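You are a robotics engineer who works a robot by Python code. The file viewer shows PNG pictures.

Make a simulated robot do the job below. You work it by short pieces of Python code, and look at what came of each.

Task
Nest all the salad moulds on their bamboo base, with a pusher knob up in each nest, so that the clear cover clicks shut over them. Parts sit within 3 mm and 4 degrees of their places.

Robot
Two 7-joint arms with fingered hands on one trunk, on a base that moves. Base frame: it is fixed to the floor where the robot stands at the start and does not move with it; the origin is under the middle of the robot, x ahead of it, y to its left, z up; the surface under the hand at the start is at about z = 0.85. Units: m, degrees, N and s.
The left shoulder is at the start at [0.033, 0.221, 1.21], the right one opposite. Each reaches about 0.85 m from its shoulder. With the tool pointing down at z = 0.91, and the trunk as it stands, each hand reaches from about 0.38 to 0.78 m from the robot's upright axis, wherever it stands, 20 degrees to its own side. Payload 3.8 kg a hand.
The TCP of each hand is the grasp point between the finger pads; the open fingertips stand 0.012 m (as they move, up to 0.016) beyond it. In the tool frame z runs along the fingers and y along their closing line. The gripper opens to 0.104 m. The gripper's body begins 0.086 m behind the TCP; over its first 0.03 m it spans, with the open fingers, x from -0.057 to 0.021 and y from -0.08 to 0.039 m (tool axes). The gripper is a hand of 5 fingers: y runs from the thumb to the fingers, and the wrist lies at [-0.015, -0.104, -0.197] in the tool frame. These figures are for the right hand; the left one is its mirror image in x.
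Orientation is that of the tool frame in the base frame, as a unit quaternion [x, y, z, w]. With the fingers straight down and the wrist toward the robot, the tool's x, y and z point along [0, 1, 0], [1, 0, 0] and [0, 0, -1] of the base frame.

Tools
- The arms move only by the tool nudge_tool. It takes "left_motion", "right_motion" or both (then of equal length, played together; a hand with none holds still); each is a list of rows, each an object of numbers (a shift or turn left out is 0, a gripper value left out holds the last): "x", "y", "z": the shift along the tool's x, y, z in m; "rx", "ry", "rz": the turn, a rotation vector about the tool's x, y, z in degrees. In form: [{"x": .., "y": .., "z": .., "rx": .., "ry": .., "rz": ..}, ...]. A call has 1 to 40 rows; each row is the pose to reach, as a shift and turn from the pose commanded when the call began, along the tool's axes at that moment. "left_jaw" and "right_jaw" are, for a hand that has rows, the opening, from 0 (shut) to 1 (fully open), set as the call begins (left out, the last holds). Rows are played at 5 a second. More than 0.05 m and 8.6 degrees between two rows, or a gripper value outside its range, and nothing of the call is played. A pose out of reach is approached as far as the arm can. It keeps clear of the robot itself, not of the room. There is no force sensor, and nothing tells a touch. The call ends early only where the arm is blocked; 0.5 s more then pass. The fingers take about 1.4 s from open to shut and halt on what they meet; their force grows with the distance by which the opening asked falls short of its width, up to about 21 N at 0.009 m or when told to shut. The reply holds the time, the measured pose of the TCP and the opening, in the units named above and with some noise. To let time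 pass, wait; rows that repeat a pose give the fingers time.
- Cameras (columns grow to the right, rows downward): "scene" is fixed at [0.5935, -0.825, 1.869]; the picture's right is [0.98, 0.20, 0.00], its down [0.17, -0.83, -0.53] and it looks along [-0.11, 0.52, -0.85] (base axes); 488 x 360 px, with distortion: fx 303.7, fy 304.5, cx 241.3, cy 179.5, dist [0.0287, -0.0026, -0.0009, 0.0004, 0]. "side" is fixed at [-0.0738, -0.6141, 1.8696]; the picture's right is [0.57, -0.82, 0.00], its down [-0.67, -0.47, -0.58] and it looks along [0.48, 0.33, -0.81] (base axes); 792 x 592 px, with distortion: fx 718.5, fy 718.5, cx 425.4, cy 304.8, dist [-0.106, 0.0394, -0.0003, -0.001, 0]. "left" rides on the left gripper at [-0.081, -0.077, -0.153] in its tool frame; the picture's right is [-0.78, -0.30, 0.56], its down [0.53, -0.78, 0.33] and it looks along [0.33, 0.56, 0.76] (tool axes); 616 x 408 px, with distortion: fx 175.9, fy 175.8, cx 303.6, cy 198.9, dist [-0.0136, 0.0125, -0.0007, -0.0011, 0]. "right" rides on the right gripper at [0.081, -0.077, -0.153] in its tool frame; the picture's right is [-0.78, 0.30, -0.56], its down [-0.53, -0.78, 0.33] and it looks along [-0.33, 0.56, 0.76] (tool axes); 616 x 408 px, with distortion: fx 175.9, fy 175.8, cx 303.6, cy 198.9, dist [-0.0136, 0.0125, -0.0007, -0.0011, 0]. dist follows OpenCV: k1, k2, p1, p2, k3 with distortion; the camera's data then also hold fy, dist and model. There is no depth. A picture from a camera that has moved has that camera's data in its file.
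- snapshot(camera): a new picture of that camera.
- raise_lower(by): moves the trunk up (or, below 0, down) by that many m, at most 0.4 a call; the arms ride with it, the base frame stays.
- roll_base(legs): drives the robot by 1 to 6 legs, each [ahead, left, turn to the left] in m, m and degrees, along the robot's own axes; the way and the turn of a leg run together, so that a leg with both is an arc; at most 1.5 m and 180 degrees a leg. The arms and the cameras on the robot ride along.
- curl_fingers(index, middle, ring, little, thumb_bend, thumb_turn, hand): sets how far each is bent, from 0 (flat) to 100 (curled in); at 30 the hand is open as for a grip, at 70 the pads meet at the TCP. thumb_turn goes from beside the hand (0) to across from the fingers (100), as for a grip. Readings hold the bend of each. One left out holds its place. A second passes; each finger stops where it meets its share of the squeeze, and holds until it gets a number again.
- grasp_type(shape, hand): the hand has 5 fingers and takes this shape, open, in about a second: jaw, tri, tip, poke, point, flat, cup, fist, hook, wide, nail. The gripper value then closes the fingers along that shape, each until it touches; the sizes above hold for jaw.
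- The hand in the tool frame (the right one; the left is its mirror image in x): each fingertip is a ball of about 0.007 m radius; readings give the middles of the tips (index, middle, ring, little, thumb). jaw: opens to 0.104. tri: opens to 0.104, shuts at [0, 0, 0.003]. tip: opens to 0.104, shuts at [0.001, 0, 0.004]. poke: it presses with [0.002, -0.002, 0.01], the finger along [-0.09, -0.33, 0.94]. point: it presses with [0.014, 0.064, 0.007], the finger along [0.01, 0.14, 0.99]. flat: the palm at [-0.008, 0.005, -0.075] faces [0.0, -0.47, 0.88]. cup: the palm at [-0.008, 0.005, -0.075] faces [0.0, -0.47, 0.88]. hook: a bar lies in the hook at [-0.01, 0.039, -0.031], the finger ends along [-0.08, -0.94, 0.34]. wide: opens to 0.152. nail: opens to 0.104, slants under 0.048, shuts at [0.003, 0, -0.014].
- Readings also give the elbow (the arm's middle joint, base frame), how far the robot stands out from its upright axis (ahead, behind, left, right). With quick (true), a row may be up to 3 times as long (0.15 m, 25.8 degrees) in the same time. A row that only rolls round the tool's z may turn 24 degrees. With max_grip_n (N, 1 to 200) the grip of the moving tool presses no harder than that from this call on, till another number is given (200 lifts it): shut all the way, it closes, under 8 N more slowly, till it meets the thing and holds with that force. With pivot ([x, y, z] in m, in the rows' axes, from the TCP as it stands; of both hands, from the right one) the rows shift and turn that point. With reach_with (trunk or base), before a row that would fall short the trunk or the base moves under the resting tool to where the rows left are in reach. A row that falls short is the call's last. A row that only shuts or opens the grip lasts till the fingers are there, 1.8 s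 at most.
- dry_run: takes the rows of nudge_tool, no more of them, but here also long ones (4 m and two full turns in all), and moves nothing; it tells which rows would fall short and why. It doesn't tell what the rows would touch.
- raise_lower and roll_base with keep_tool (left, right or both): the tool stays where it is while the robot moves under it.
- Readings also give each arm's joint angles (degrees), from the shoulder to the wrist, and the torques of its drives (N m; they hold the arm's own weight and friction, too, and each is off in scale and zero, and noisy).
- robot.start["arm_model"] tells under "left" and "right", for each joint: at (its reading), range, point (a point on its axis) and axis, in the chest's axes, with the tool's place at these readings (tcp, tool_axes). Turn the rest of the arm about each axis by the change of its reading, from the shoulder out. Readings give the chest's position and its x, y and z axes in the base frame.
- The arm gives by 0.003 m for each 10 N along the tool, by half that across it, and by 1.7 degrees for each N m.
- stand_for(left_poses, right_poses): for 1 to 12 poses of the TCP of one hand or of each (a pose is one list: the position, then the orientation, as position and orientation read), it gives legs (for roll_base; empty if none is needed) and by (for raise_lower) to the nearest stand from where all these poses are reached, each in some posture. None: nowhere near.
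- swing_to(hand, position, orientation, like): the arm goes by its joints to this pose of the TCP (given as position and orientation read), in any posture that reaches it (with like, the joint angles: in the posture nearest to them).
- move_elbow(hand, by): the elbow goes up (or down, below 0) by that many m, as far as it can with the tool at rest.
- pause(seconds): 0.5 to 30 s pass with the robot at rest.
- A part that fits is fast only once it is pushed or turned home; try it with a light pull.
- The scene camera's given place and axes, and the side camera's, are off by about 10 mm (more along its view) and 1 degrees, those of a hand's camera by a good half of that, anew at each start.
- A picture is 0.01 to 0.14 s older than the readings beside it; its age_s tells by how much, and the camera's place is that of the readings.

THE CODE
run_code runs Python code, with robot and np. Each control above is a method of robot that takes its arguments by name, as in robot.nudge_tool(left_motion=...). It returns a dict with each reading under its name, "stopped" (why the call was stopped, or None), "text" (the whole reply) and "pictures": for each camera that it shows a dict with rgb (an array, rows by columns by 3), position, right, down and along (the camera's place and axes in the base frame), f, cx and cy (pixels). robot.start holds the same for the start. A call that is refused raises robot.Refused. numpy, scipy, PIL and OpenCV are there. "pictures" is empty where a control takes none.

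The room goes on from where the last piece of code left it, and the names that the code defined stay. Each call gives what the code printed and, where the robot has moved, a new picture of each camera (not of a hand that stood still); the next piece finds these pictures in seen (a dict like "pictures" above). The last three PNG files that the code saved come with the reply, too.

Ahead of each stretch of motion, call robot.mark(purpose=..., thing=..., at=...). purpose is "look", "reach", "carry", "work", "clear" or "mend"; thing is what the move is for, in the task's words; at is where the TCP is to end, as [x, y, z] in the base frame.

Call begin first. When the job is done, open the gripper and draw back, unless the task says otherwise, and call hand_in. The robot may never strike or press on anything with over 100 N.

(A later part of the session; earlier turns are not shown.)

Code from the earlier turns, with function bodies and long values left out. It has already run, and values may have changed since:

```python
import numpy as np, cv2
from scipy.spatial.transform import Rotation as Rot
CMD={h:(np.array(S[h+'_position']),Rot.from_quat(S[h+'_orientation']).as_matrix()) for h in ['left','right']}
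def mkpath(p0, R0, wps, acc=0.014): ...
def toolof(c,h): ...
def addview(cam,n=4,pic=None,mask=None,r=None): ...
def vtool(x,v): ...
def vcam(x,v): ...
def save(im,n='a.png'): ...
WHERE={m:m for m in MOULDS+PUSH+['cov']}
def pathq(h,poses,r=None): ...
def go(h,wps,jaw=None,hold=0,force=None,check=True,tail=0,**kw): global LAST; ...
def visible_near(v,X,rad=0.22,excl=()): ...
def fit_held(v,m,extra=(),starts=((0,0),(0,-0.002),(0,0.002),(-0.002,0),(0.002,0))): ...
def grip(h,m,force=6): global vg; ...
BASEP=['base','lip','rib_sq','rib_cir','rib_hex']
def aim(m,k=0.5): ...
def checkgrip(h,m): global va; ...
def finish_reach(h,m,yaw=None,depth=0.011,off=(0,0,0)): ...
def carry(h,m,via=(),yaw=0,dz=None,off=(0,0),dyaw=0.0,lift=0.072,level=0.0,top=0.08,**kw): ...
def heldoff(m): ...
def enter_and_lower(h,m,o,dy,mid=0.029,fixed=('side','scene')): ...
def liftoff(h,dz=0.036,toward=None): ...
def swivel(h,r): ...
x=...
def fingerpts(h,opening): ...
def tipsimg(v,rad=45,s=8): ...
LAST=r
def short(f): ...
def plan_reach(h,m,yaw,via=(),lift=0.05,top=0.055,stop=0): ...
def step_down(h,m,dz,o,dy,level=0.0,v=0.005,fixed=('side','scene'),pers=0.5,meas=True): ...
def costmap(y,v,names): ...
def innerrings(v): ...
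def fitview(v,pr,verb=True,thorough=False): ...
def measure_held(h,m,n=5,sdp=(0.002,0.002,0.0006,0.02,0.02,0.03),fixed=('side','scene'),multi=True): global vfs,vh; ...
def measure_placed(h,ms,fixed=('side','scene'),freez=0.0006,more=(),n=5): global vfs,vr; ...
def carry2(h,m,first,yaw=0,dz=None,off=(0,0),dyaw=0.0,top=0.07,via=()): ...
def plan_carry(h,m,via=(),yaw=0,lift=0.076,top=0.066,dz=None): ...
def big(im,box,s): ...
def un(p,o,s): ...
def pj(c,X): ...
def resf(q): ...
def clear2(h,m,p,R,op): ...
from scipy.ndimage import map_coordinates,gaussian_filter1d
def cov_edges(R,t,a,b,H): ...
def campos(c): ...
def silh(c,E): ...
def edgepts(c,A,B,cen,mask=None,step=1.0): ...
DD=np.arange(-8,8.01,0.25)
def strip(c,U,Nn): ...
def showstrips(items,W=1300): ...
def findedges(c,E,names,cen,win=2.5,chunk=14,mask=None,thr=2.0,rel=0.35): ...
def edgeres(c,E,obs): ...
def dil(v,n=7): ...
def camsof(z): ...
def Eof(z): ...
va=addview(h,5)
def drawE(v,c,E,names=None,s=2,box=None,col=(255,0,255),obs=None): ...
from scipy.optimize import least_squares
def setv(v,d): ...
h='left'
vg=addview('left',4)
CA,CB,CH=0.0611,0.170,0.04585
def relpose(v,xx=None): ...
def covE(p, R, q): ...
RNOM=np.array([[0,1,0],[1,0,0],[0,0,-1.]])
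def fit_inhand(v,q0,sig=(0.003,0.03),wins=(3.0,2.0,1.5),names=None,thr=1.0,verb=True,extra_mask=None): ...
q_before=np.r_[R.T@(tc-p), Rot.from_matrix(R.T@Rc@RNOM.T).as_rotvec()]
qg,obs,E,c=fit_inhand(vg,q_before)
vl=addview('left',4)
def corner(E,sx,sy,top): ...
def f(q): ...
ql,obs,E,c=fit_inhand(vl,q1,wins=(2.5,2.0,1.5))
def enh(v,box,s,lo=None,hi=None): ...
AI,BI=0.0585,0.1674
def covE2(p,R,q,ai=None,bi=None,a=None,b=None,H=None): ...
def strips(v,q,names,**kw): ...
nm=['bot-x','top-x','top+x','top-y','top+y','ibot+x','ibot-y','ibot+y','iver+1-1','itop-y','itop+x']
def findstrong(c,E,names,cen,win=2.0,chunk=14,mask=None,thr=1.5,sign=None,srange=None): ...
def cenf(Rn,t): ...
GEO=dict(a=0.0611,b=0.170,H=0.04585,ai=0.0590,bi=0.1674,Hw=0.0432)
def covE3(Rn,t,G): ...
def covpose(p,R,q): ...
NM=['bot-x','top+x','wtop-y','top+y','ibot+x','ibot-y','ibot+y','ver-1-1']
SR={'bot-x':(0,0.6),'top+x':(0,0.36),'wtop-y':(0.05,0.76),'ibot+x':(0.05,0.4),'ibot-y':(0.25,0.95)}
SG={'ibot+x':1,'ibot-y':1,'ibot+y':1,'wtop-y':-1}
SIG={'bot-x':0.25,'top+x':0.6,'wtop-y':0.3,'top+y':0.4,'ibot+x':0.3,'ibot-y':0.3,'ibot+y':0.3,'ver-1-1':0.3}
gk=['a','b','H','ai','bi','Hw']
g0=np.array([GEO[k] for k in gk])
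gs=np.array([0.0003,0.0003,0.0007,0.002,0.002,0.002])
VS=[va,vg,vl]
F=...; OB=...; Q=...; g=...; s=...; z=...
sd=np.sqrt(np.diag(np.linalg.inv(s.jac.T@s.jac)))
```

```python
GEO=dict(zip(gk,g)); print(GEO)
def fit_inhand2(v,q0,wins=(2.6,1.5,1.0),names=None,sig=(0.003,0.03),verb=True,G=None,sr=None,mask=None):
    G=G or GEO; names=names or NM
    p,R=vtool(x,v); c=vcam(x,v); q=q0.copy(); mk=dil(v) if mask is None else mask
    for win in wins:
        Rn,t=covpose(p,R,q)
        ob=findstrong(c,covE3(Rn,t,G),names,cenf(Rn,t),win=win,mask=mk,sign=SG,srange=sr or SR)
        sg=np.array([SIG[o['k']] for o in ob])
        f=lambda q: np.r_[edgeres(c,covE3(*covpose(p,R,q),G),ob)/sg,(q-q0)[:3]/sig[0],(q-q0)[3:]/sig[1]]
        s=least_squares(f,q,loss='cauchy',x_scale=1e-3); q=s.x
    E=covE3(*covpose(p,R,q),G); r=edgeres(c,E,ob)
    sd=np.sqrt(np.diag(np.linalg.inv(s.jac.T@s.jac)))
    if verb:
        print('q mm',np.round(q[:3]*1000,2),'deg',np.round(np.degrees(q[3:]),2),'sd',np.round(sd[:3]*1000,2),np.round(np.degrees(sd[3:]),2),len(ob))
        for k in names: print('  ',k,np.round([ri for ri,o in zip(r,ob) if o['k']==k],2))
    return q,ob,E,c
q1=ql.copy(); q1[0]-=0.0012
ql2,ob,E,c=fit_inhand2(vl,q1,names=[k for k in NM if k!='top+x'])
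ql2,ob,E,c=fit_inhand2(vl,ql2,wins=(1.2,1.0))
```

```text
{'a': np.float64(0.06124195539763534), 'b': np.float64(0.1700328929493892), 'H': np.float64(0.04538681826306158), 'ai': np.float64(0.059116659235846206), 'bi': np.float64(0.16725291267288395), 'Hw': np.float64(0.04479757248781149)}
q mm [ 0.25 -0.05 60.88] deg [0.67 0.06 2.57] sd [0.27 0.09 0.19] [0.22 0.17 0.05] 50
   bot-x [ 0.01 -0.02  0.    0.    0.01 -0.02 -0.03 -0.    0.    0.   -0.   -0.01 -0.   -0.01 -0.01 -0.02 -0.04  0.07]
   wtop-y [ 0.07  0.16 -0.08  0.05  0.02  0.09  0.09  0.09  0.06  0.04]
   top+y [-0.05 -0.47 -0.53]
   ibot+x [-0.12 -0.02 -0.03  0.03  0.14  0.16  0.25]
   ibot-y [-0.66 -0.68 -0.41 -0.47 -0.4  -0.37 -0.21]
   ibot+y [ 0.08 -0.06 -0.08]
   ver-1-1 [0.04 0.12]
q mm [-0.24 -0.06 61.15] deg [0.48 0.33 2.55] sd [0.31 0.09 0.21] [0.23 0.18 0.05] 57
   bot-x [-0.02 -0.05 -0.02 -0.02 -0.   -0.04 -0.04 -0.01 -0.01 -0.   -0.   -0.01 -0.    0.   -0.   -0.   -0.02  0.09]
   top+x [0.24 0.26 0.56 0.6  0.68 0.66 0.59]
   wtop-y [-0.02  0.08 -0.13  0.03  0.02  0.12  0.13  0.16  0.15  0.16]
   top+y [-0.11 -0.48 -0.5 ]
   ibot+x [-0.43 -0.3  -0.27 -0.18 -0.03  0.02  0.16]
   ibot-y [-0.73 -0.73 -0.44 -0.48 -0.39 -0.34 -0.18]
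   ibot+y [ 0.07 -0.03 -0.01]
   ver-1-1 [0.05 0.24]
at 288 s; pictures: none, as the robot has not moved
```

```python
vs=addview('side',6); vsc=addview('scene',6)
def toolCMD(d):
    p,R=CMD['left']; return p+d[:3], Rot.from_rotvec(d[3:]).as_matrix()@R
def camat(v,p,R):
    # hand camera for an explicit tool pose
    p0,R0=toolof(v['c0'],v['cam'])
    return vcam(setv(v,np.r_[p-p0,Rot.from_matrix(R@R0.T).as_rotvec()]),v)
p,R=toolCMD(np.zeros(6)); Rn,t=covpose(p,R,ql2)
E=cov_edges(Rn,t,CA,CB,CH)
cs=vcam(x,vs); csc=vcam(x,vsc)
print(silh(cs,E),silh(csc,E))
save(drawE(vs,cs,E,None,s=5,box=(255,130,475,285)),'a.png')
save(enh(vs,(255,130,475,285),5),'b.png')
save(drawE(vsc,csc,E,None,s=10,box=(250,85,325,175)),'c.png')
```

```text
['bot-x', 'bot-y', 'top+x', 'top+y', 'ver-1+1', 'ver+1-1'] ['bot-y', 'top-x', 'top+x', 'top+y', 'ver-1-1', 'ver+1-1']
at 288 s; pictures: a.png, b.png, c.png
```

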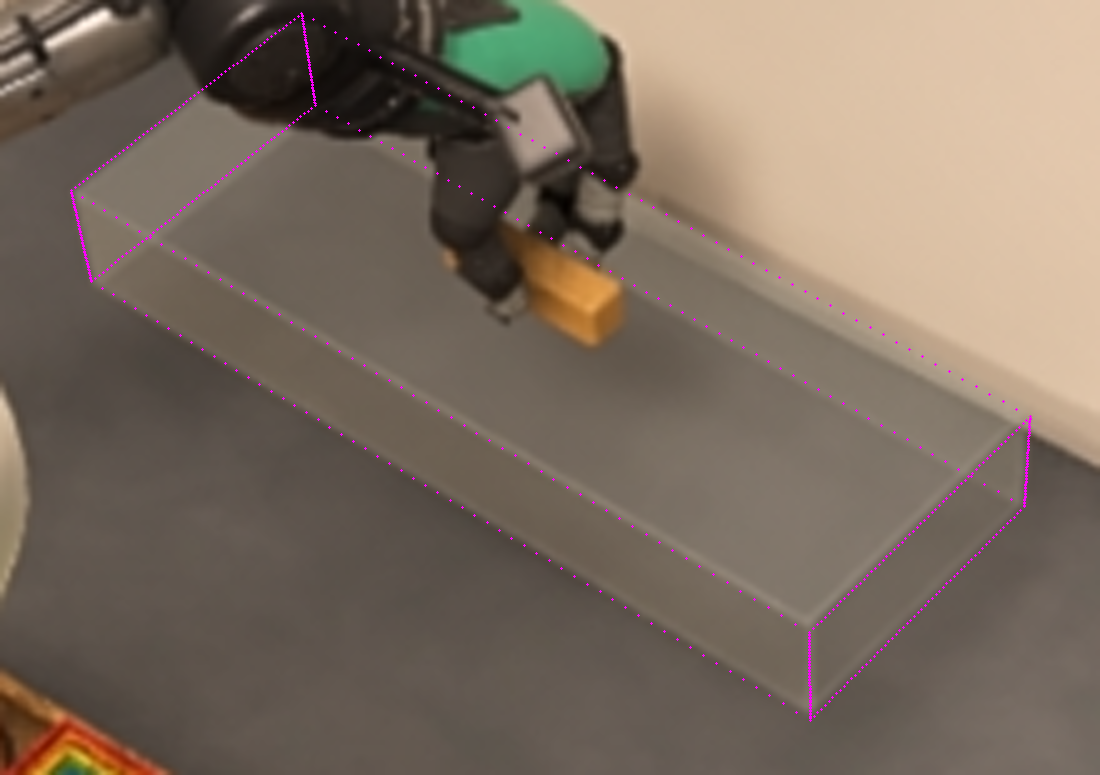

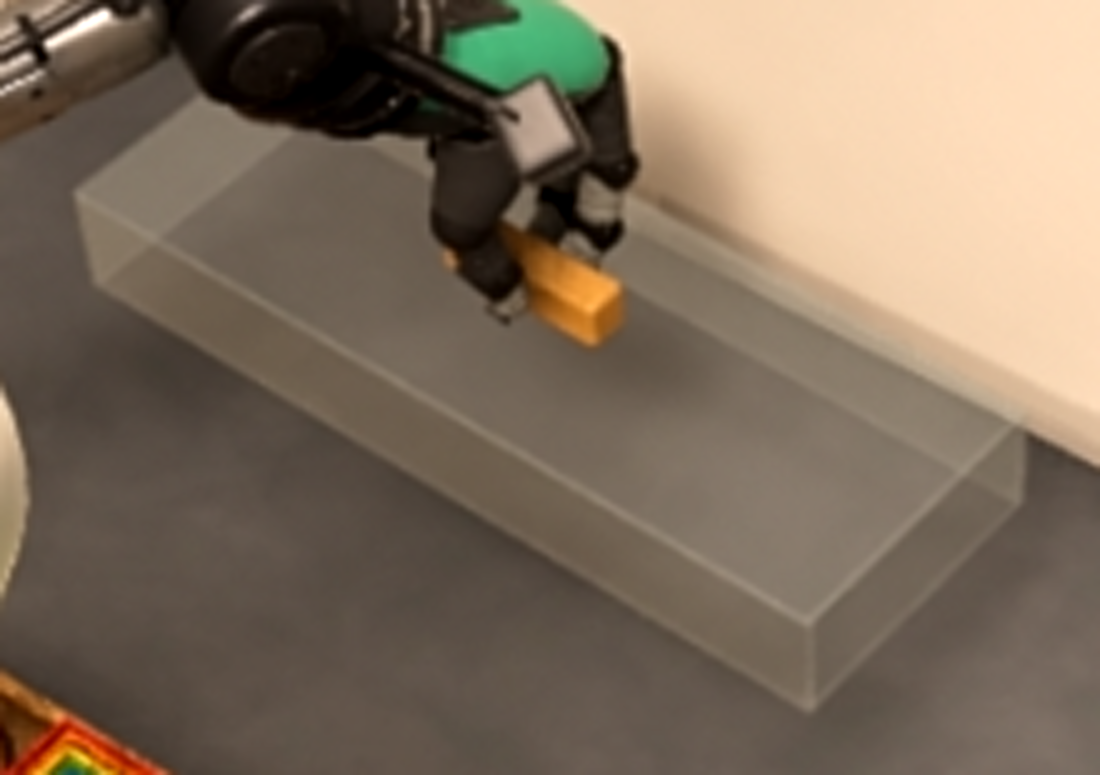

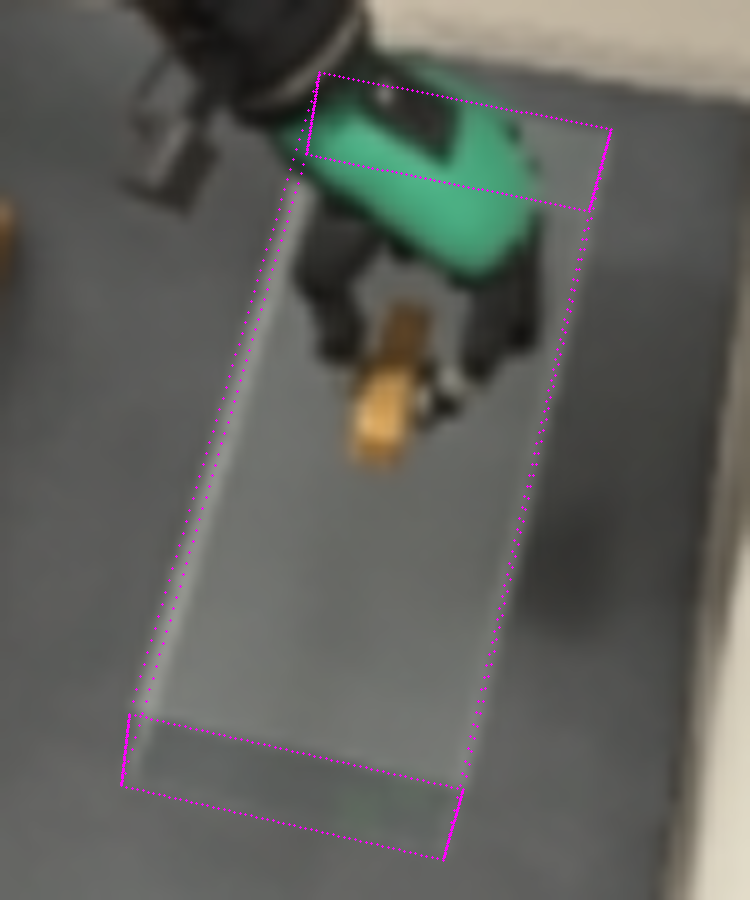

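```python
def darkmask(v,vmax=70,n=7):
    im=v['pic']['rgb'].astype(np.float32)
    m=(im.max(2)<vmax).astype(np.uint8)
    return cv2.dilate(m,np.ones((n,n),np.uint8))
NMS=['bot-x','bot-y','top+y','ver-1+1','ver+1-1','ibot+x','ibot+y']
SGS={'bot-x':-1,'bot-y':-1,'top+y':-1,'ver-1+1':-1,'ver+1-1':-1,'ibot+x':1,'ibot+y':1}
SRS={'top+y':(0,0.45),'ibot+x':(0.1,0.42),'ibot+y':(0.35,0.8)}
z=np.r_[ql2,np.zeros(6)]
for win in (2.0,1.3,1.0):
    p,R=toolCMD(z[6:]); Rn,t=covpose(p,R,z[:6]); E=covE3(Rn,t,GEO)
    obh=findstrong(camat(vl,p,R),E,[k for k in NM if k!='top+x'],cenf(Rn,t),win=1.3,mask=dil(vl),sign=SG,srange=SR)
    obs_=findstrong(cs,E,NMS,cenf(Rn,t),win=win,mask=darkmask(vs),sign=SGS,srange=SRS,chunk=10,thr=1.0)
    sg=np.array([SIG[o['k']] for o in obh])*1.5
    def F(z,raw=False):
        p,R=toolCMD(z[6:]); E=covE3(*covpose(p,R,z[:6]),GEO)
        r1=edgeres(camat(vl,p,R),E,obh); r2=edgeres(cs,E,obs_)
        if raw: return r1,r2
        return np.r_[r1/sg,r2/0.3,z[6:9]/0.0012,z[9:]/0.002]
    s=least_squares(F,z,loss='soft_l1',x_scale=1e-3); z=s.x
sd=np.sqrt(np.diag(np.linalg.inv(s.jac.T@s.jac)))
print(np.round(z[:3]*1000,2),np.round(np.degrees(z[3:6]),2),np.round(z[6:9]*1000,2),np.round(np.degrees(z[9:]),2))
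print(np.round(sd[:3]*1000,2),np.round(np.degrees(sd[3:6]),2),np.round(sd[6:9]*1000,2),np.round(np.degrees(sd[9:]),2))
r1,r2=F(z,True)
for k in NM: print('  h',k,np.round([ri for ri,o in zip(r1,obh) if o['k']==k],2))
for k in NMS: print('  s',k,np.round([ri for ri,o in zip(r2,obs_) if o['k']==k],2))
p,R=toolCMD(z[6:]); Rn,t=covpose(p,R,z[:6]); print(t,np.degrees(Rot.from_matrix(Rn).as_rotvec()))
zl=z.copy()
```

```text
[ 0.73  0.01 60.75] [ 1.14 -0.29  2.63] [ 0.74 -0.2  -0.97] [-0.04  0.04  0.04]
[0.25 0.13 0.24] [0.2  0.14 0.06] [0.7  0.71 0.94] [0.11 0.12 0.09]
  h bot-x [ 0.12  0.09  0.08  0.09  0.07  0.03  0.01  0.02  0.02  0.01 -0.01 -0.03 -0.03 -0.05 -0.05 -0.08 -0.12 -0.02]
  h top+x []
  h wtop-y [ 0.41  0.43  0.12  0.22  0.1   0.14  0.05  0.01 -0.1  -0.13]
  h top+y [-0.09 -0.55 -0.73]
  h ibot+x [0.05 0.11 0.07 0.09 0.17 0.15 0.21]
  h ibot-y [-0.48 -0.53 -0.32 -0.41 -0.39 -0.4  -0.28]
  h ibot+y [ 0.04 -0.2  -0.31]
  h ver-1-1 [ 0.05 -0.1 ]
  s bot-x [ 0.12  0.13  0.1   0.05  0.14  0.06  0.04  0.02  0.02  0.01 -0.03 -0.01  0.01 -0.04 -0.06 -0.08]
  s bot-y [-0.09 -0.   -0.07  0.01  0.1 ]
  s top+y [ 0.02 -0.04]
  s ver-1+1 [0.3]
  s ver+1-1 [0.36]
  s ibot+x [0.02 0.13 0.08 0.11 0.16]
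  s ibot+y [0.05 0.03]
[ 0.6007 -0.0055  0.9233] [-0.3255  1.1825 -3.3245]
at 288 s; pictures: none, as the robot has not moved
```

```python
qh=np.r_[0.0005,0.0,0.0609,np.radians([0.9,-0.1,2.6])]
def tool_for_cover(t,Rn,q):
    R=Rn@(Rot.from_rotvec(q[3:]).as_matrix()@RNOM).T
    return t-R@q[:3],R
Rb=Rot.from_rotvec([0,0,x['base.a']]).as_matrix()
tb=np.array([x['base.x'],x['base.y'],0.8665])
ph,Rh=tool_for_cover(tb+np.array([0.0003,-0.0003,0.0150]),Rb,qh)
print(ph,Rh)
top=ph.copy(); top[2]=0.988
wps=[(top,Rh,0.028,0.012),(ph,Rh,0.010,0)]
P=mkpath(*CMD[h],wps)
print(len(P)); 
for pp in P: print(np.round(pp[0],4))
print(pathq(h,P))
```

```text
[ 0.3532 -0.0032  0.9424] [[-0.0312  0.9994  0.0157]
 [ 0.9995  0.0312  0.0019]
 [ 0.0014  0.0157 -0.9999]]
14
[ 0.5915 -0.0059  0.9851]
[ 0.5699 -0.0057  0.9854]
[ 0.5428 -0.0053  0.9857]
[ 0.5157 -0.005   0.986 ]
[ 0.4886 -0.0047  0.9864]
[ 0.4616 -0.0044  0.9867]
[ 0.4345 -0.0041  0.987 ]
[ 0.4074 -0.0038  0.9873]
[ 0.3803 -0.0035  0.9877]
[ 0.3569 -0.0032  0.9835]
[ 0.3533 -0.0032  0.9695]
[ 0.3532 -0.0032  0.9594]
[ 0.3532 -0.0032  0.9498]
[ 0.3532 -0.0032  0.9424]
[[ 30.849   37.1242 -34.7543  90.7398  28.7329 -64.7473  29.8784   0.0006   0.1869   0.1436   1.1592]
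 [ 27.2216  39.8432 -33.8974  96.4341  28.1273 -65.6652  32.4682   0.0027   0.1706   0.1552   1.1579]
 [ 22.6238  43.2175 -32.714  103.1318  27.3153 -66.4961  35.7061   0.0048   0.1504   0.169    1.1586]
 [ 17.9057  46.5935 -31.3966 109.4043  26.398  -66.9846  38.9893   0.0046   0.1305   0.1822   1.1618]
 [ 12.9851  50.0249 -29.9244 115.317   25.3192 -67.1362  42.392    0.0052   0.111    0.1949   1.1676]
 [  7.7712  53.5669 -28.2657 120.9123  24.011  -66.9496  45.999    0.0069   0.0921   0.2072   1.1763]
 [  2.153   57.283  -26.3724 126.2165  22.3853 -66.4208  49.9208   0.       0.0742   0.2191   1.188 ]
 [ -4.0115  61.2564 -24.1718 131.2433  20.3279 -65.556   54.3068   0.0001   0.0578   0.2307   1.2033]
 [-10.9251  65.6092 -21.5442 135.9928  17.6805 -64.3786  59.3861   0.0002   0.0437   0.2419   1.2225]
 [-17.7004  69.2283 -19.3758 139.267   14.0308 -62.8069  64.437    0.0002   0.0338   0.25     1.24  ]
 [-18.6951  67.9598 -20.7733 137.8942  11.2563 -61.4548  64.7687   0.0018   0.0294   0.2472   1.234 ]
 [-18.6385  66.6321 -21.976  136.4689   9.7347 -60.5716  64.4443   0.0006   0.0272   0.2441   1.2278]
 [-18.5454  65.3599 -23.0784 135.0304   8.3477 -59.686   64.14     0.0005   0.0252   0.241    1.2219]
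 [-18.4681  64.4068 -23.8753 133.9061   7.3314 -58.9897  63.9294   0.0002   0.0237   0.2386   1.2175]]
at 288 s; pictures: none, as the robot has not moved
```

```python
mid=top+np.array([0.035,-0.0004,0])
r=go(h,[(mid,Rh,0.028,0.02),(top,Rh,0.014,0.008),(ph,Rh,0.010,0)],tail=1)
vh=addview('left',6); vh['vmax']=110
vs=addview('side',6); vsc=addview('scene',6)
c=camat(vh,*CMD[h]); Rn,t=covpose(*CMD[h],qh); E=covE3(Rn,t,GEO)
save(drawE(vh,c,E,NM),'a.png'); save(drawE(vh,c,{},None),'b.png')
save(drawE(vs,vcam(x,vs),E,['bot-x','bot-y','top+x','top-y','top-x','ver+1-1','ver-1-1'],s=6,box=(200,230,400,390)),'c.png')
```

```text
t=291.5 left stopped=None p=[ 0.3548 -0.0046  0.9421] yaw=1.62 tilt=[ 0.01 -0.97] err_mm=[ 1.6 -1.4 -0.3] err_deg=[-0.09 -0.07 -0.17] w=0.0105 q=[-17, 64, -25, 134, 8, -59, 64] elbow=[0.025, 0.2402, 1.2145]
at 292 s; pictures: scene, left, side, a.png, b.png, c.png
```

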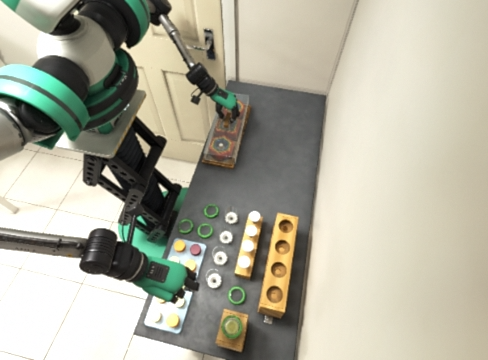

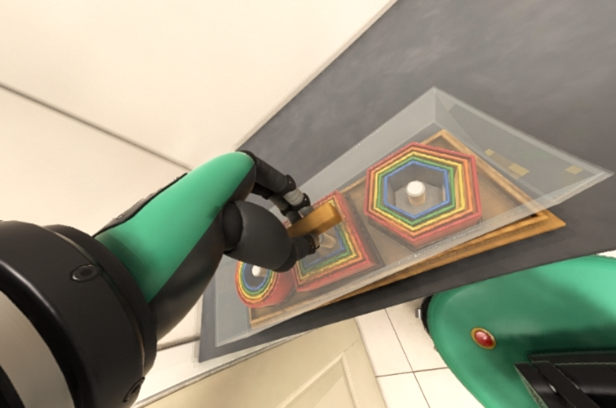

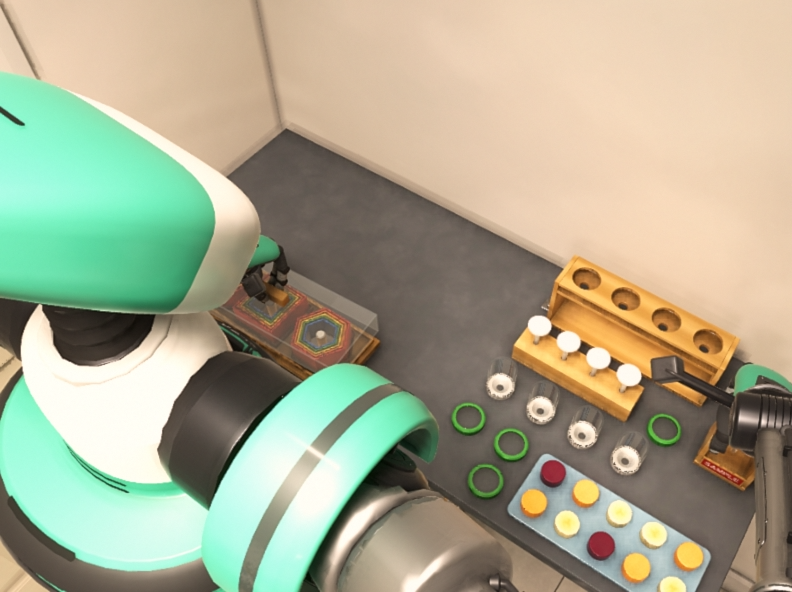

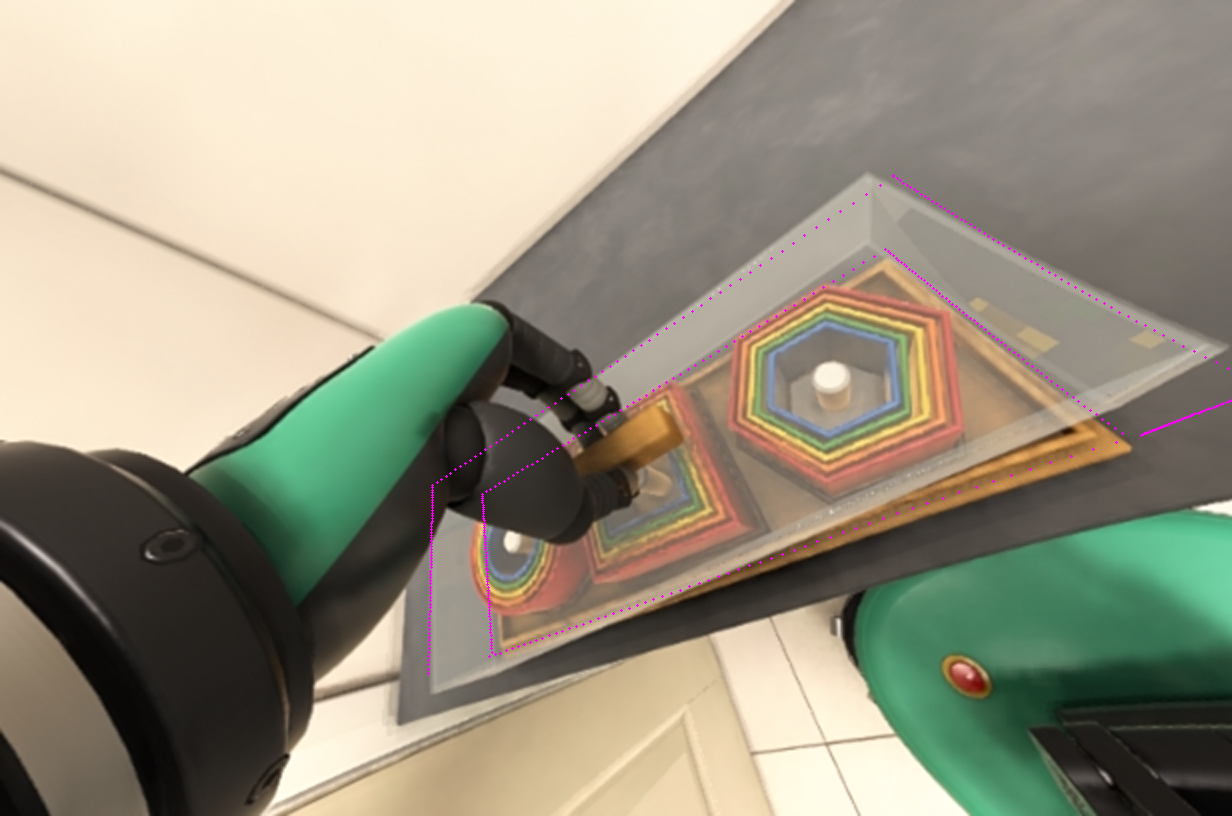

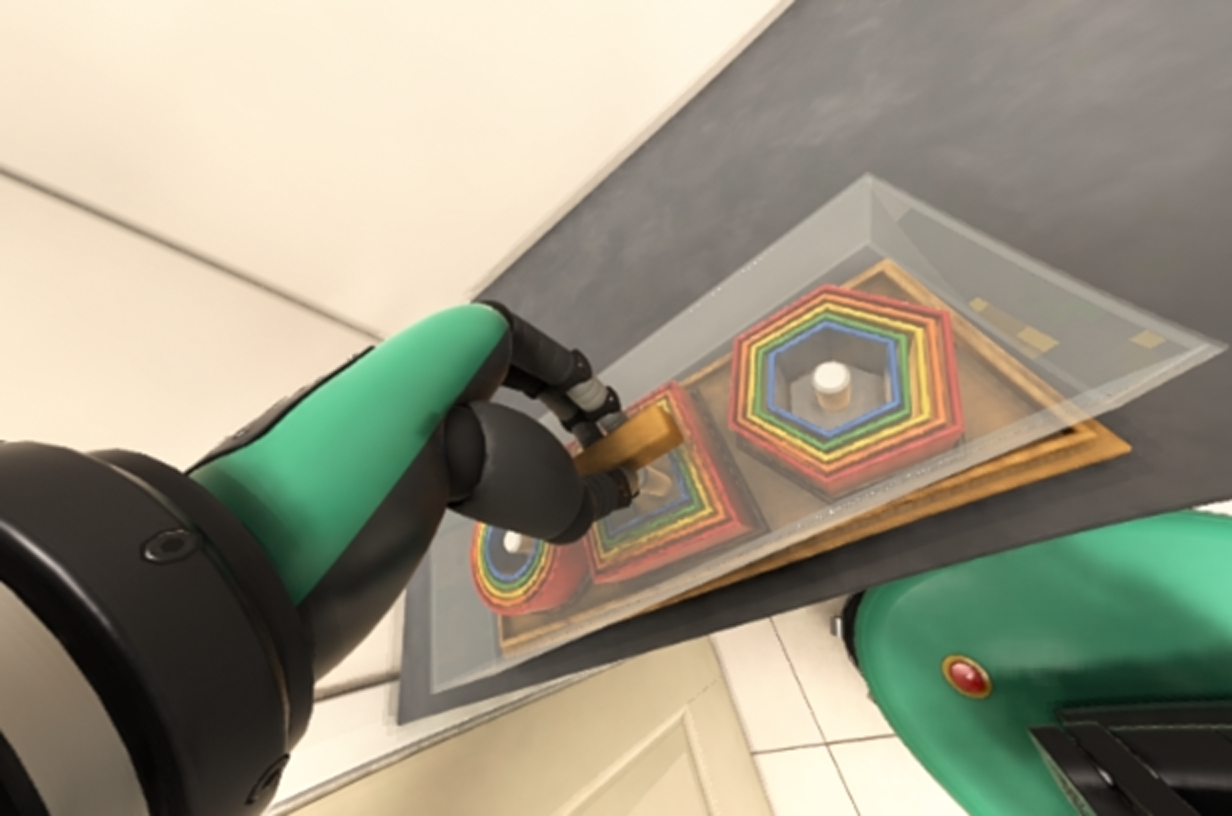

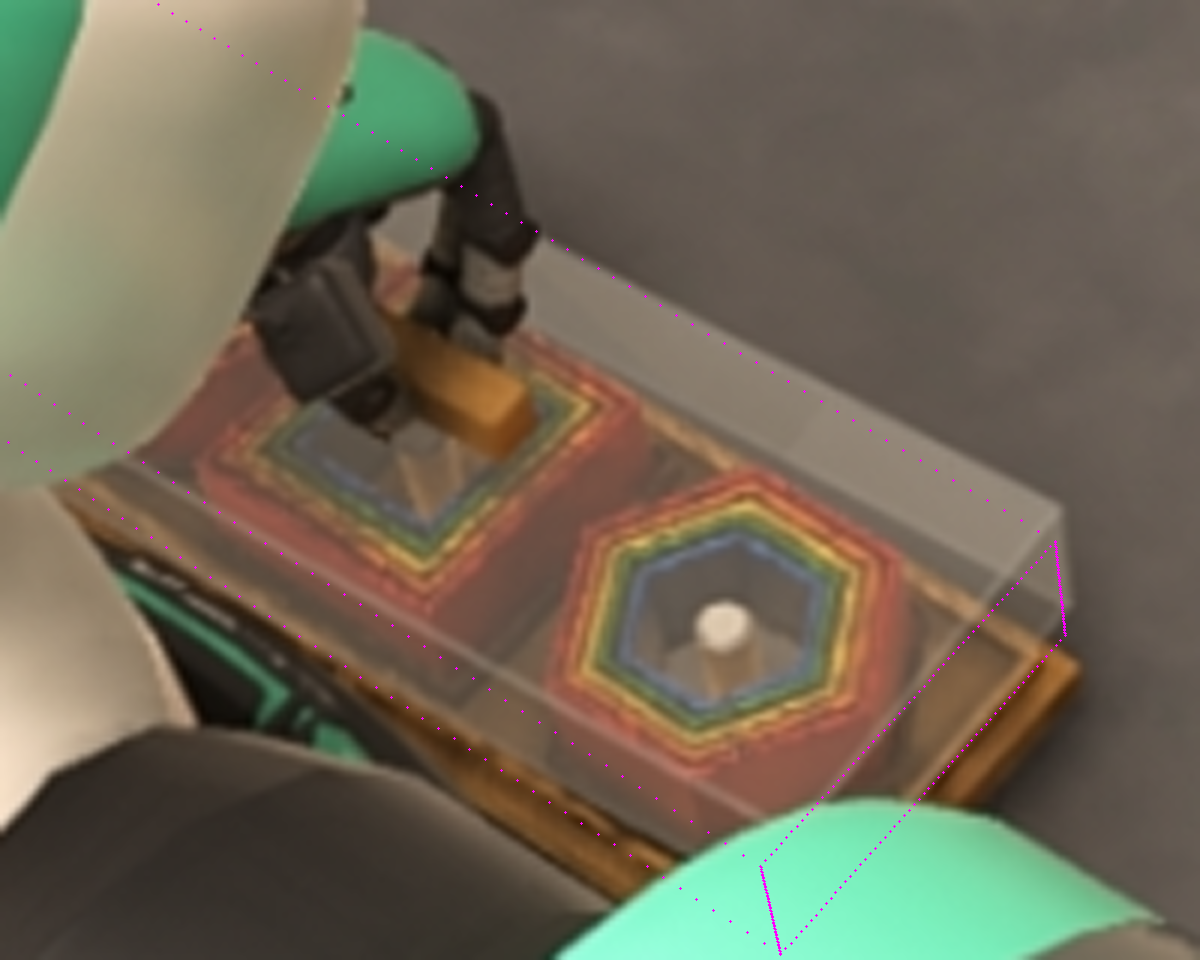

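```python
print(LAST['left_fingertips'],LAST['left_bend'],LAST['left_width'],LAST['left_joint torques'])
p,R=vtool(x,vh); c=vcam(x,vh)
man=[((1,-1,1),(434,86.3)),((-1,-1,1),(613.5,172.5)),((-1,1,1),(216,346.5))]
def f(q):
    E,_,_=covE(p,R,q)
    return np.r_[np.concatenate([pj(c,corner(E,*k)[None])[0]-np.array(u) for k,u in man[:3]])/1.0,(q-qh)[:3]/0.002,(q-qh)[3:]/0.05]
q1=least_squares(f,qh,x_scale=1e-3).x; print(np.round(q1[:3]*1000,2),np.round(np.degrees(q1[3:]),2))
q2,ob,E,c=fit_inhand2(vh,q1,wins=(2.0,1.3,1.0))
save(drawE(vh,c,E,NM,obs=ob),'a.png')
def strips3(v,c,E,Rn,t,names):
    items=[]
    for k in names:
        e=edgepts(c,E[k][0],E[k][1],cenf(Rn,t)(k))
        if e is None: continue
        items.append((k,strip(c,e[1],e[2])))
    return showstrips(items)
Rn,t=covpose(p,R,q2)
save(strips3(vh,c,E,Rn,t,['bot-x','top-x','top+x','wtop-y','top+y','ibot+x','ibot-y','ibot+y','ver-1-1','ver-1+1']),'b.png')
```

```text
[[-0.0075, 0.0119, 0.0037], [0.01, 0.0115, 0.0038], [0.0247, -0.0039, -0.0656], [0.0375, -0.005, -0.0705], [-0.0004, -0.015, 0.0023]] [66.0, 67.0, 100.0, 100.0, 64.0, 100.0] 0.0105 [4.61, 8.42, 3.77, 5.99, -0.73, 0.27, 0.05]
[ 0.23 -0.15 61.77] [ 1.1  -0.03 -1.05]
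q mm [ 0.97 -0.32 61.03] deg [ 1.17 -0.19 -0.91] sd [0.26 0.1  0.19] [0.18 0.15 0.05] 57
   bot-x [ 0.05 -0.01 -0.   -0.    0.07  0.19  0.27  0.28 -0.05 -0.24 -0.18 -0.11  0.01 -0.01 -0.04  0.02  0.04]
   top+x [-0.49 -0.44 -0.34 -0.35 -0.21 -0.23 -0.18 -0.2  -0.2 ]
   wtop-y [ 0.12  0.11  0.12  0.06  0.08  0.03 -0.03 -0.07 -0.1  -0.2 ]
   top+y [-0.5  -0.19 -0.01  0.04]
   ibot+x [0.17 0.19 0.21 0.14 0.17 0.28 0.3 ]
   ibot-y [-0.31 -0.3  -0.56  0.54 -0.11]
   ibot+y [0.04 0.  ]
   ver-1-1 [ 0.06 -0.03 -0.05]
at 292 s; pictures: a.png, b.png
```

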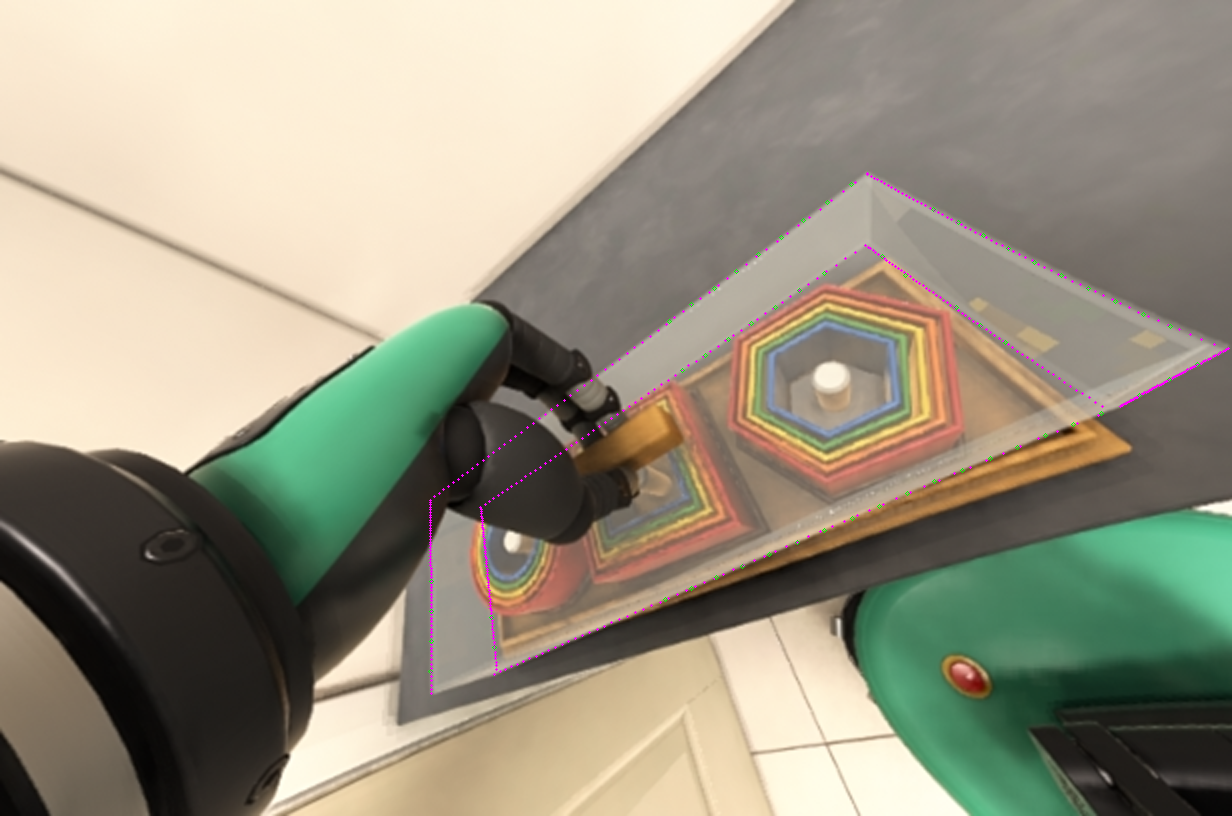

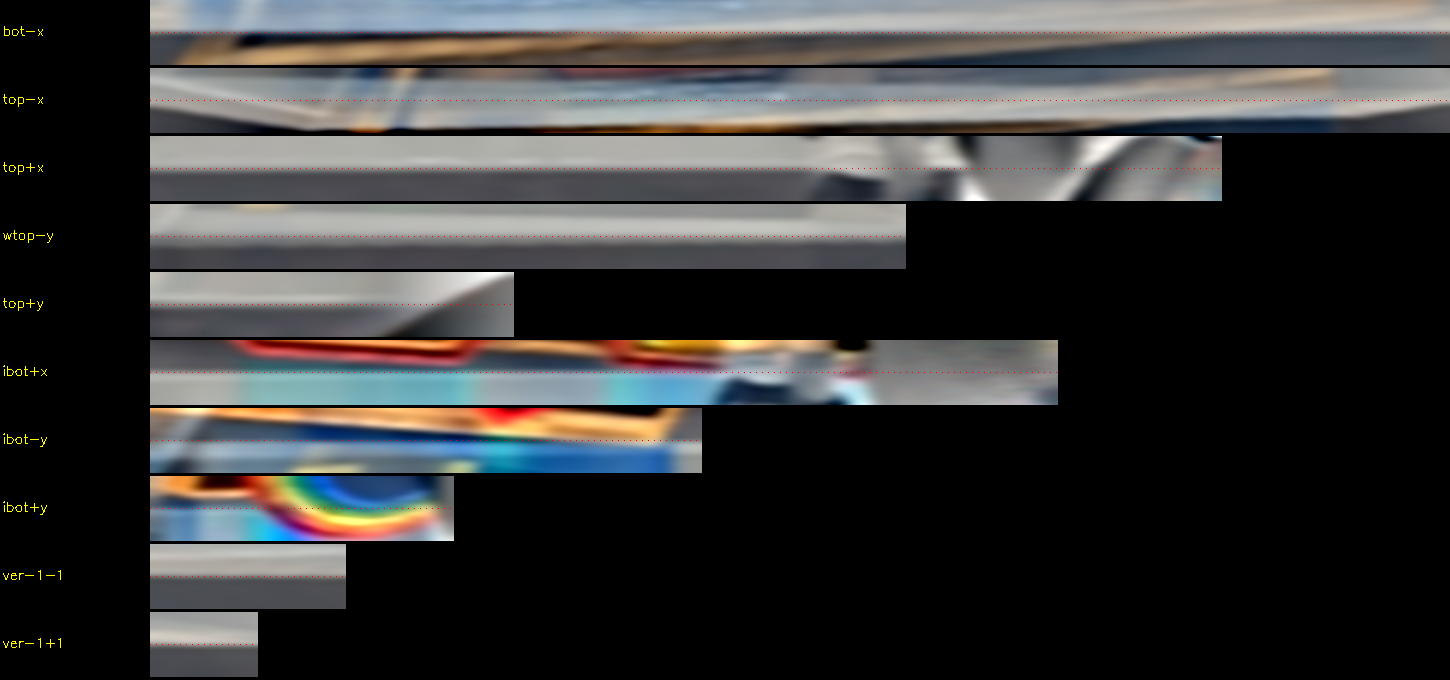

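```python
print(short(fitview))
print(short(visible_near))
print(BASEP)
print({k:np.round(v,5) for k,v in x.items() if not (k[0]=='v' and k[1].isdigit()) and '#' not in k and '@' not in k and k.split('.')[0] not in WHERE and not k.startswith(('left','right','side','scene'))})
```

```text
<MAKE_CELL v> <MAKE_CELL pr> <MAKE_CELL K> 
 list + NULL v 'act' <B_SUBSCR > <CALL 1> ->act vkeys + NULL v <LIST 1> <CALL 1> ->K act <GET_ITER > a <SWAP 2> <LIST 0> <SWAP 2> <GET_ITER > <FOR_ITER to L3> ->a, a innerrings + NULL v <CALL 1> <CONTAINS_OP 1> <POP_JUMP_IF_TRUE to L2> <JUMP_BACKWARD to L1> a <LIST_APPEND 2> <JUMP_BACKWARD to L1> <END_FOR > ->red ->a v 'cam' <B_SUBSCR > ->hh 
 K pr v <TUPLE 3> <code object run at 0x7f85c9094360, file "code104", line 6> <MAKE_FUNCTION > <SET_FUNCTION_ATTRIBUTE closure> ->run 
 dict + NULL x <CALL 1> ->y0, y0 update + NULL|self K <GET_ITER > k <SWAP 2> <MAP 0> <SWAP 2> <GET_ITER > <FOR_ITER to L5> ->k, k 0.0 <MAP_ADD 2> <JUMP_BACKWARD to L4> <END_FOR > <SWAP 2> ->k <CALL 1> 
 vtool + NULL y0 v <CALL 2> <UNPACK_SEQUENCE 2> ->p0, R0 CMD hh <B_SUBSCR > <UNPACK_SEQUENCE 2> ->pc, Rc 
 PAIRS hh <B_SUBSCR > <GET_ITER > q <SWAP 2> <LIST 0> <SWAP 2> <GET_ITER > <FOR_ITER to L8> ->q np linalg norm + NULL|self q 0 <B_SUBSCR > 0 <B_SUBSCR > None 2 <B_SLICE > pc None 2 <B_SLICE > <B_OP -> <CALL 1> 0.03 <COMPARE_OP bool(<)> <POP_JUMP_IF_TRUE to L7> <JUMP_BACKWARD to L6> q <LIST_APPEND 2> <JUMP_BACKWARD to L6> <END_FOR > <SWAP 2> ->q -8 None <B_SLICE > ->near 
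 len + NULL near <CALL 1> 2 <COMPARE_OP bool(>=)> <POP_JUMP_IF_FALSE to L11> np median + NULL|self near <GET_ITER > q <SWAP 2> <LIST 0> <SWAP 2> <GET_ITER > <FOR_ITER to L10> ->q, q 1 <B_SUBSCR > 0 <B_SUBSCR > q 0 <B_SUBSCR > 0 <B_SUBSCR > <B_OP -> <LIST_APPEND 2> <JUMP_BACKWARD to L9> <END_FOR > <SWAP 2> ->q 0 <CALL 2> <JUMP_FORWARD to L12> np zeros + NULL|self 3 <CALL 1> ->dp 
 len + NULL near <CALL 1> 2 <COMPARE_OP bool(>=)> <POP_JUMP_IF_FALSE to L15> np median + NULL|self near <GET_ITER > q <SWAP 2> <LIST 0> <SWAP 2> <GET_ITER > <FOR_ITER to L14> ->q Rot from_matrix + NULL|self q 1 <B_SUBSCR > 1 <B_SUBSCR > q 0 <B_SUBSCR > 1 <B_SUBSCR > T <B_OP @> <CALL 1> as_rotvec + NULL|self <CALL 0> <LIST_APPEND 2> <JUMP_BACKWARD to L13> <END_FOR > <SWAP 2> ->q 0 <CALL 2> <JUMP_FORWARD to L16> np zeros + NULL|self 3 <CALL 1> ->dr 
 dict + NULL y0 <CALL 1> ->y1 y1 update + NULL|self dict + NULL zip + NULL K np r_ pc dp <B_OP +> p0 <B_OP -> Rot from_matrix + NULL|self Rot from_rotvec + NULL|self dr <CALL 1> as_matrix + NULL|self <CALL 0> Rc <B_OP @> R0 T <B_OP @> <CALL 1> as_rotvec + NULL|self <CALL 0> <TUPLE 2> <B_SUBSCR > <CALL 2> <CALL 1> <CALL 1> 
 run y1 act <LIST 0> (1.2, 1.2, 0.6, 0.6, 0, 0, 0, 0) <LIST_EXTEND 1> <CALL 3> <LIST 1> ->C 
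 run y0, red <LIST 0> (3, 3, 2, 2, 1.2, 1.2, 0.6) <LIST_EXTEND 1> <CALL 3> ->y C append + NULL|self run y act <LIST 0> (0.6, 0.6, 0, 0, 0, 0, 0) <LIST_EXTEND 1> <CALL 3> <CALL 1> 
 K <TUPLE 1> <code object far at 0x7f85c9094e00, file "code104", line 17> <MAKE_FUNCTION > <SET_FUNCTION_ATTRIBUTE closure> ->far 
 thorough <TO_BOOL > <POP_JUMP_IF_TRUE to L17> far C 0 <B_SUBSCR > C 1 <B_SUBSCR > <CALL 2> <TO_BOOL > <POP_JUMP_IF_FALSE to L20> 
 ((0, 0.0012), (0, -0.0012), (0.0012, 0), (-0.0012, 0)) <GET_ITER > <FOR_ITER to L19> ->d 
 dict + NULL y1 <CALL 1> ->y y K 0 <B_SUBSCR > <COPY 2> <COPY 2> <B_SUBSCR > d 0 <B_SUBSCR > <B_OP +=> <SWAP 3> <SWAP 2> -> y K 1 <B_SUBSCR > <COPY 2> <COPY 2> <B_SUBSCR > d 1 <B_SUBSCR > <B_OP +=> <SWAP 3> <SWAP 2> -> 
 C append + NULL|self run y act <LIST 0> (1.2, 0.6, 0.6, 0, 0, 0, 0) <LIST_EXTEND 1> <CALL 3> <CALL 1> <JUMP_BACKWARD to L18> 
 <END_FOR > 
 act v 'act' -> 
 np array + NULL|self C <GET_ITER > y <SWAP 2> <LIST 0> <SWAP 2> <GET_ITER > <FOR_ITER to L22> ->y costmap + NULL y v act <CALL 3> <LIST_APPEND 2> <JUMP_BACKWARD to L21> <END_FOR > <SWAP 2> ->y <CALL 1> ->M np isfinite + NULL|self M <CALL 1> all + NULL|self 0 <CALL 1> ->ok M None None <SLICE 2> ok <TUPLE 2> <B_SUBSCR > sum + NULL|self 1 <CALL 1> ->c int + NULL np argmin + NULL|self c <CALL 1> <CALL 1> ->i 
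 verb <TO_BOOL > <POP_JUMP_IF_FALSE to L25> print + NULL '  view starts cost' np round + NULL|self c c min + NULL|self <CALL 0> <B_OP -> <CALL 1> astype + NULL|self int <CALL 1> tolist + NULL|self <CALL 0> 'pick' i 'xy mm' C <GET_ITER > y <SWAP 2> <LIST 0> <SWAP 2> <GET_ITER > <FOR_ITER to L24> ->y round + NULL float + NULL y K 0 <B_SUBSCR > <B_SUBSCR > <CALL 1> 1000 <B_OP *> 1 <CALL 2> round + NULL float + NULL y K 1 <B_SUBSCR > <B_SUBSCR > <CALL 1> 1000 <B_OP *> 1 <CALL 2> <TUPLE 2> <LIST_APPEND 2> <JUMP_BACKWARD to L23> <END_FOR > <SWAP 2> ->y <CALL 6> 
 K <GET_ITER > <FOR_ITER to L27> ->k C i <B_SUBSCR > k <B_SUBSCR > x k -> <JUMP_BACKWARD to L26> <END_FOR > <RETURN_CONST None> 
 <SWAP 2> 
 <SWAP 2> ->a <RERAISE 0> 
 <SWAP 2> 
 <SWAP 2> ->k <RERAISE 0> 
 <SWAP 2> 
 <SWAP 2> ->q <RERAISE 0> 
 <SWAP 2> 
 <SWAP 2> ->q <RERAISE 0> 
 <SWAP 2> 
 <SWAP 2> ->q <RERAISE 0> 
 <SWAP 2> 
 <SWAP 2> ->y <RERAISE 0> 
 <SWAP 2> 
 <SWAP 2> ->y <RERAISE 0>

 <LIST 0> ->out 
 MOULDS PUSH <B_OP +> <GET_ITER > <FOR_ITER to L6> ->m 
 v 'where' <B_SUBSCR > m <B_SUBSCR > ->w 
 w <TO_BOOL > <POP_JUMP_IF_TRUE to L2> <JUMP_BACKWARD to L1> '#' w <CONTAINS_OP 1> <POP_JUMP_IF_TRUE to L3> <JUMP_BACKWARD to L1> m, excl <CONTAINS_OP 1> <POP_JUMP_IF_TRUE to L4> <JUMP_BACKWARD to L1> np hypot + NULL|self x w '.x' <B_OP +> <B_SUBSCR > X 0 <B_SUBSCR > <B_OP -> x w '.y' <B_OP +> <B_SUBSCR > X 1 <B_SUBSCR > <B_OP -> <CALL 2> rad <COMPARE_OP bool(<)> <POP_JUMP_IF_TRUE to L5> <JUMP_BACKWARD to L1> out append + NULL|self m <CALL 1> <JUMP_BACKWARD to L1> 
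 <END_FOR > 
 out <RETURN_VALUE >
['base', 'lip', 'rib_sq', 'rib_cir', 'rib_hex']
{'zt': np.float64(0.85043), 'h': np.float64(0.03876), 'wall': np.float64(0.0027), 'a_blu': np.float64(0.02587), 'a_gre': np.float64(0.03039), 'a_yel': np.float64(0.03493), 'a_ora': np.float64(0.03948), 'a_red': np.float64(0.04399), 'pa': np.float64(0.02168), 'pt': np.float64(0.00337), 'kr': np.float64(0.00791), 'kh': np.float64(0.03741), 'base.x': np.float64(0.35379), 'base.y': np.float64(-0.00224), 'base.a': np.float64(-0.01418), 'bx': np.float64(0.06367), 'by': np.float64(0.17295), 'bh': np.float64(0.01566), 'lx': np.float64(0.05686), 'ly': np.float64(0.16607), 'lw': np.float64(0.00318), 'lh': np.float64(0.00753), 'ra': np.float64(0.04582), 'rw': np.float64(0.0026), 'rh': np.float64(0.00757), 'y_cir': np.float64(0.11019), 'y_sq': np.float64(0.00697), 'y_hex': np.float64(-0.10316), 'hx': np.float64(0.00873), 'hy': np.float64(0.03452), 'hh': np.float64(0.01629), 'hz': np.float64(0.04821)}
at 292 s; pictures: none, as the robot has not moved
```

```python
def polyline_edges(name,pts,z):
    E={}
    n=len(pts)
    for i in range(n):
        A=np.r_[pts[i],z]; B=np.r_[pts[(i+1)%n],z]
        E['%s%d'%(name,i)]=(A,B,None,None)
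    return E
def baseE(bx_=None,by_=None,ba=None):
    X0=np.array([x['base.x'] if bx_ is None else bx_,x['base.y'] if by_ is None else by_]); a=x['base.a'] if ba is None else ba
    R2=np.array([[np.cos(a),-np.sin(a)],[np.sin(a),np.cos(a)]])
    rect=lambda hx,hy:[X0+R2@np.array(s)*1 for s in [(-hx,-hy),(-hx,hy),(hx,hy),(hx,-hy)]]  # 0:-x 1:+y 2:+x 3:-y
    zt=x['zt']; E={}
    E.update(polyline_edges('Bb',rect(x['bx'],x['by']),zt))
    E.update(polyline_edges('Bt',rect(x['bx'],x['by']),zt+x['bh']))
    E.update(polyline_edges('Lo',rect(x['lx'],x['ly']),zt+x['bh']+x['lh']))
    E.update(polyline_edges('Lb',rect(x['lx'],x['ly']),zt+x['bh']))
    E.update(polyline_edges('Li',rect(x['lx']-x['lw'],x['ly']-x['lw']),zt+x['bh']+x['lh']))
    return E
c=camat(vh,*CMD[h]); EB=baseE()
save(drawE(vh,c,EB,[k for k in EB if k[:2] in('Bt','Lo')],s=4,box=(300,110,580,300)),'a.png')
save(drawE(vh,c,{},None,s=4,box=(300,110,580,300)),'b.png')
items=[]
cenB=np.r_[x['base.x'],x['base.y'],0.87]
for k in ['Bb0','Bt0','Lo0','Li0','Bt3','Lo3','Li3','Lo2','Li2','Lo1','Li1']:
    e=edgepts(c,EB[k][0],EB[k][1],cenB)
    if e is not None: items.append((k,strip(c,e[1],e[2])))
save(showstrips(items),'c.png')
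```

```text
at 292 s; pictures: a.png, b.png, c.png
```

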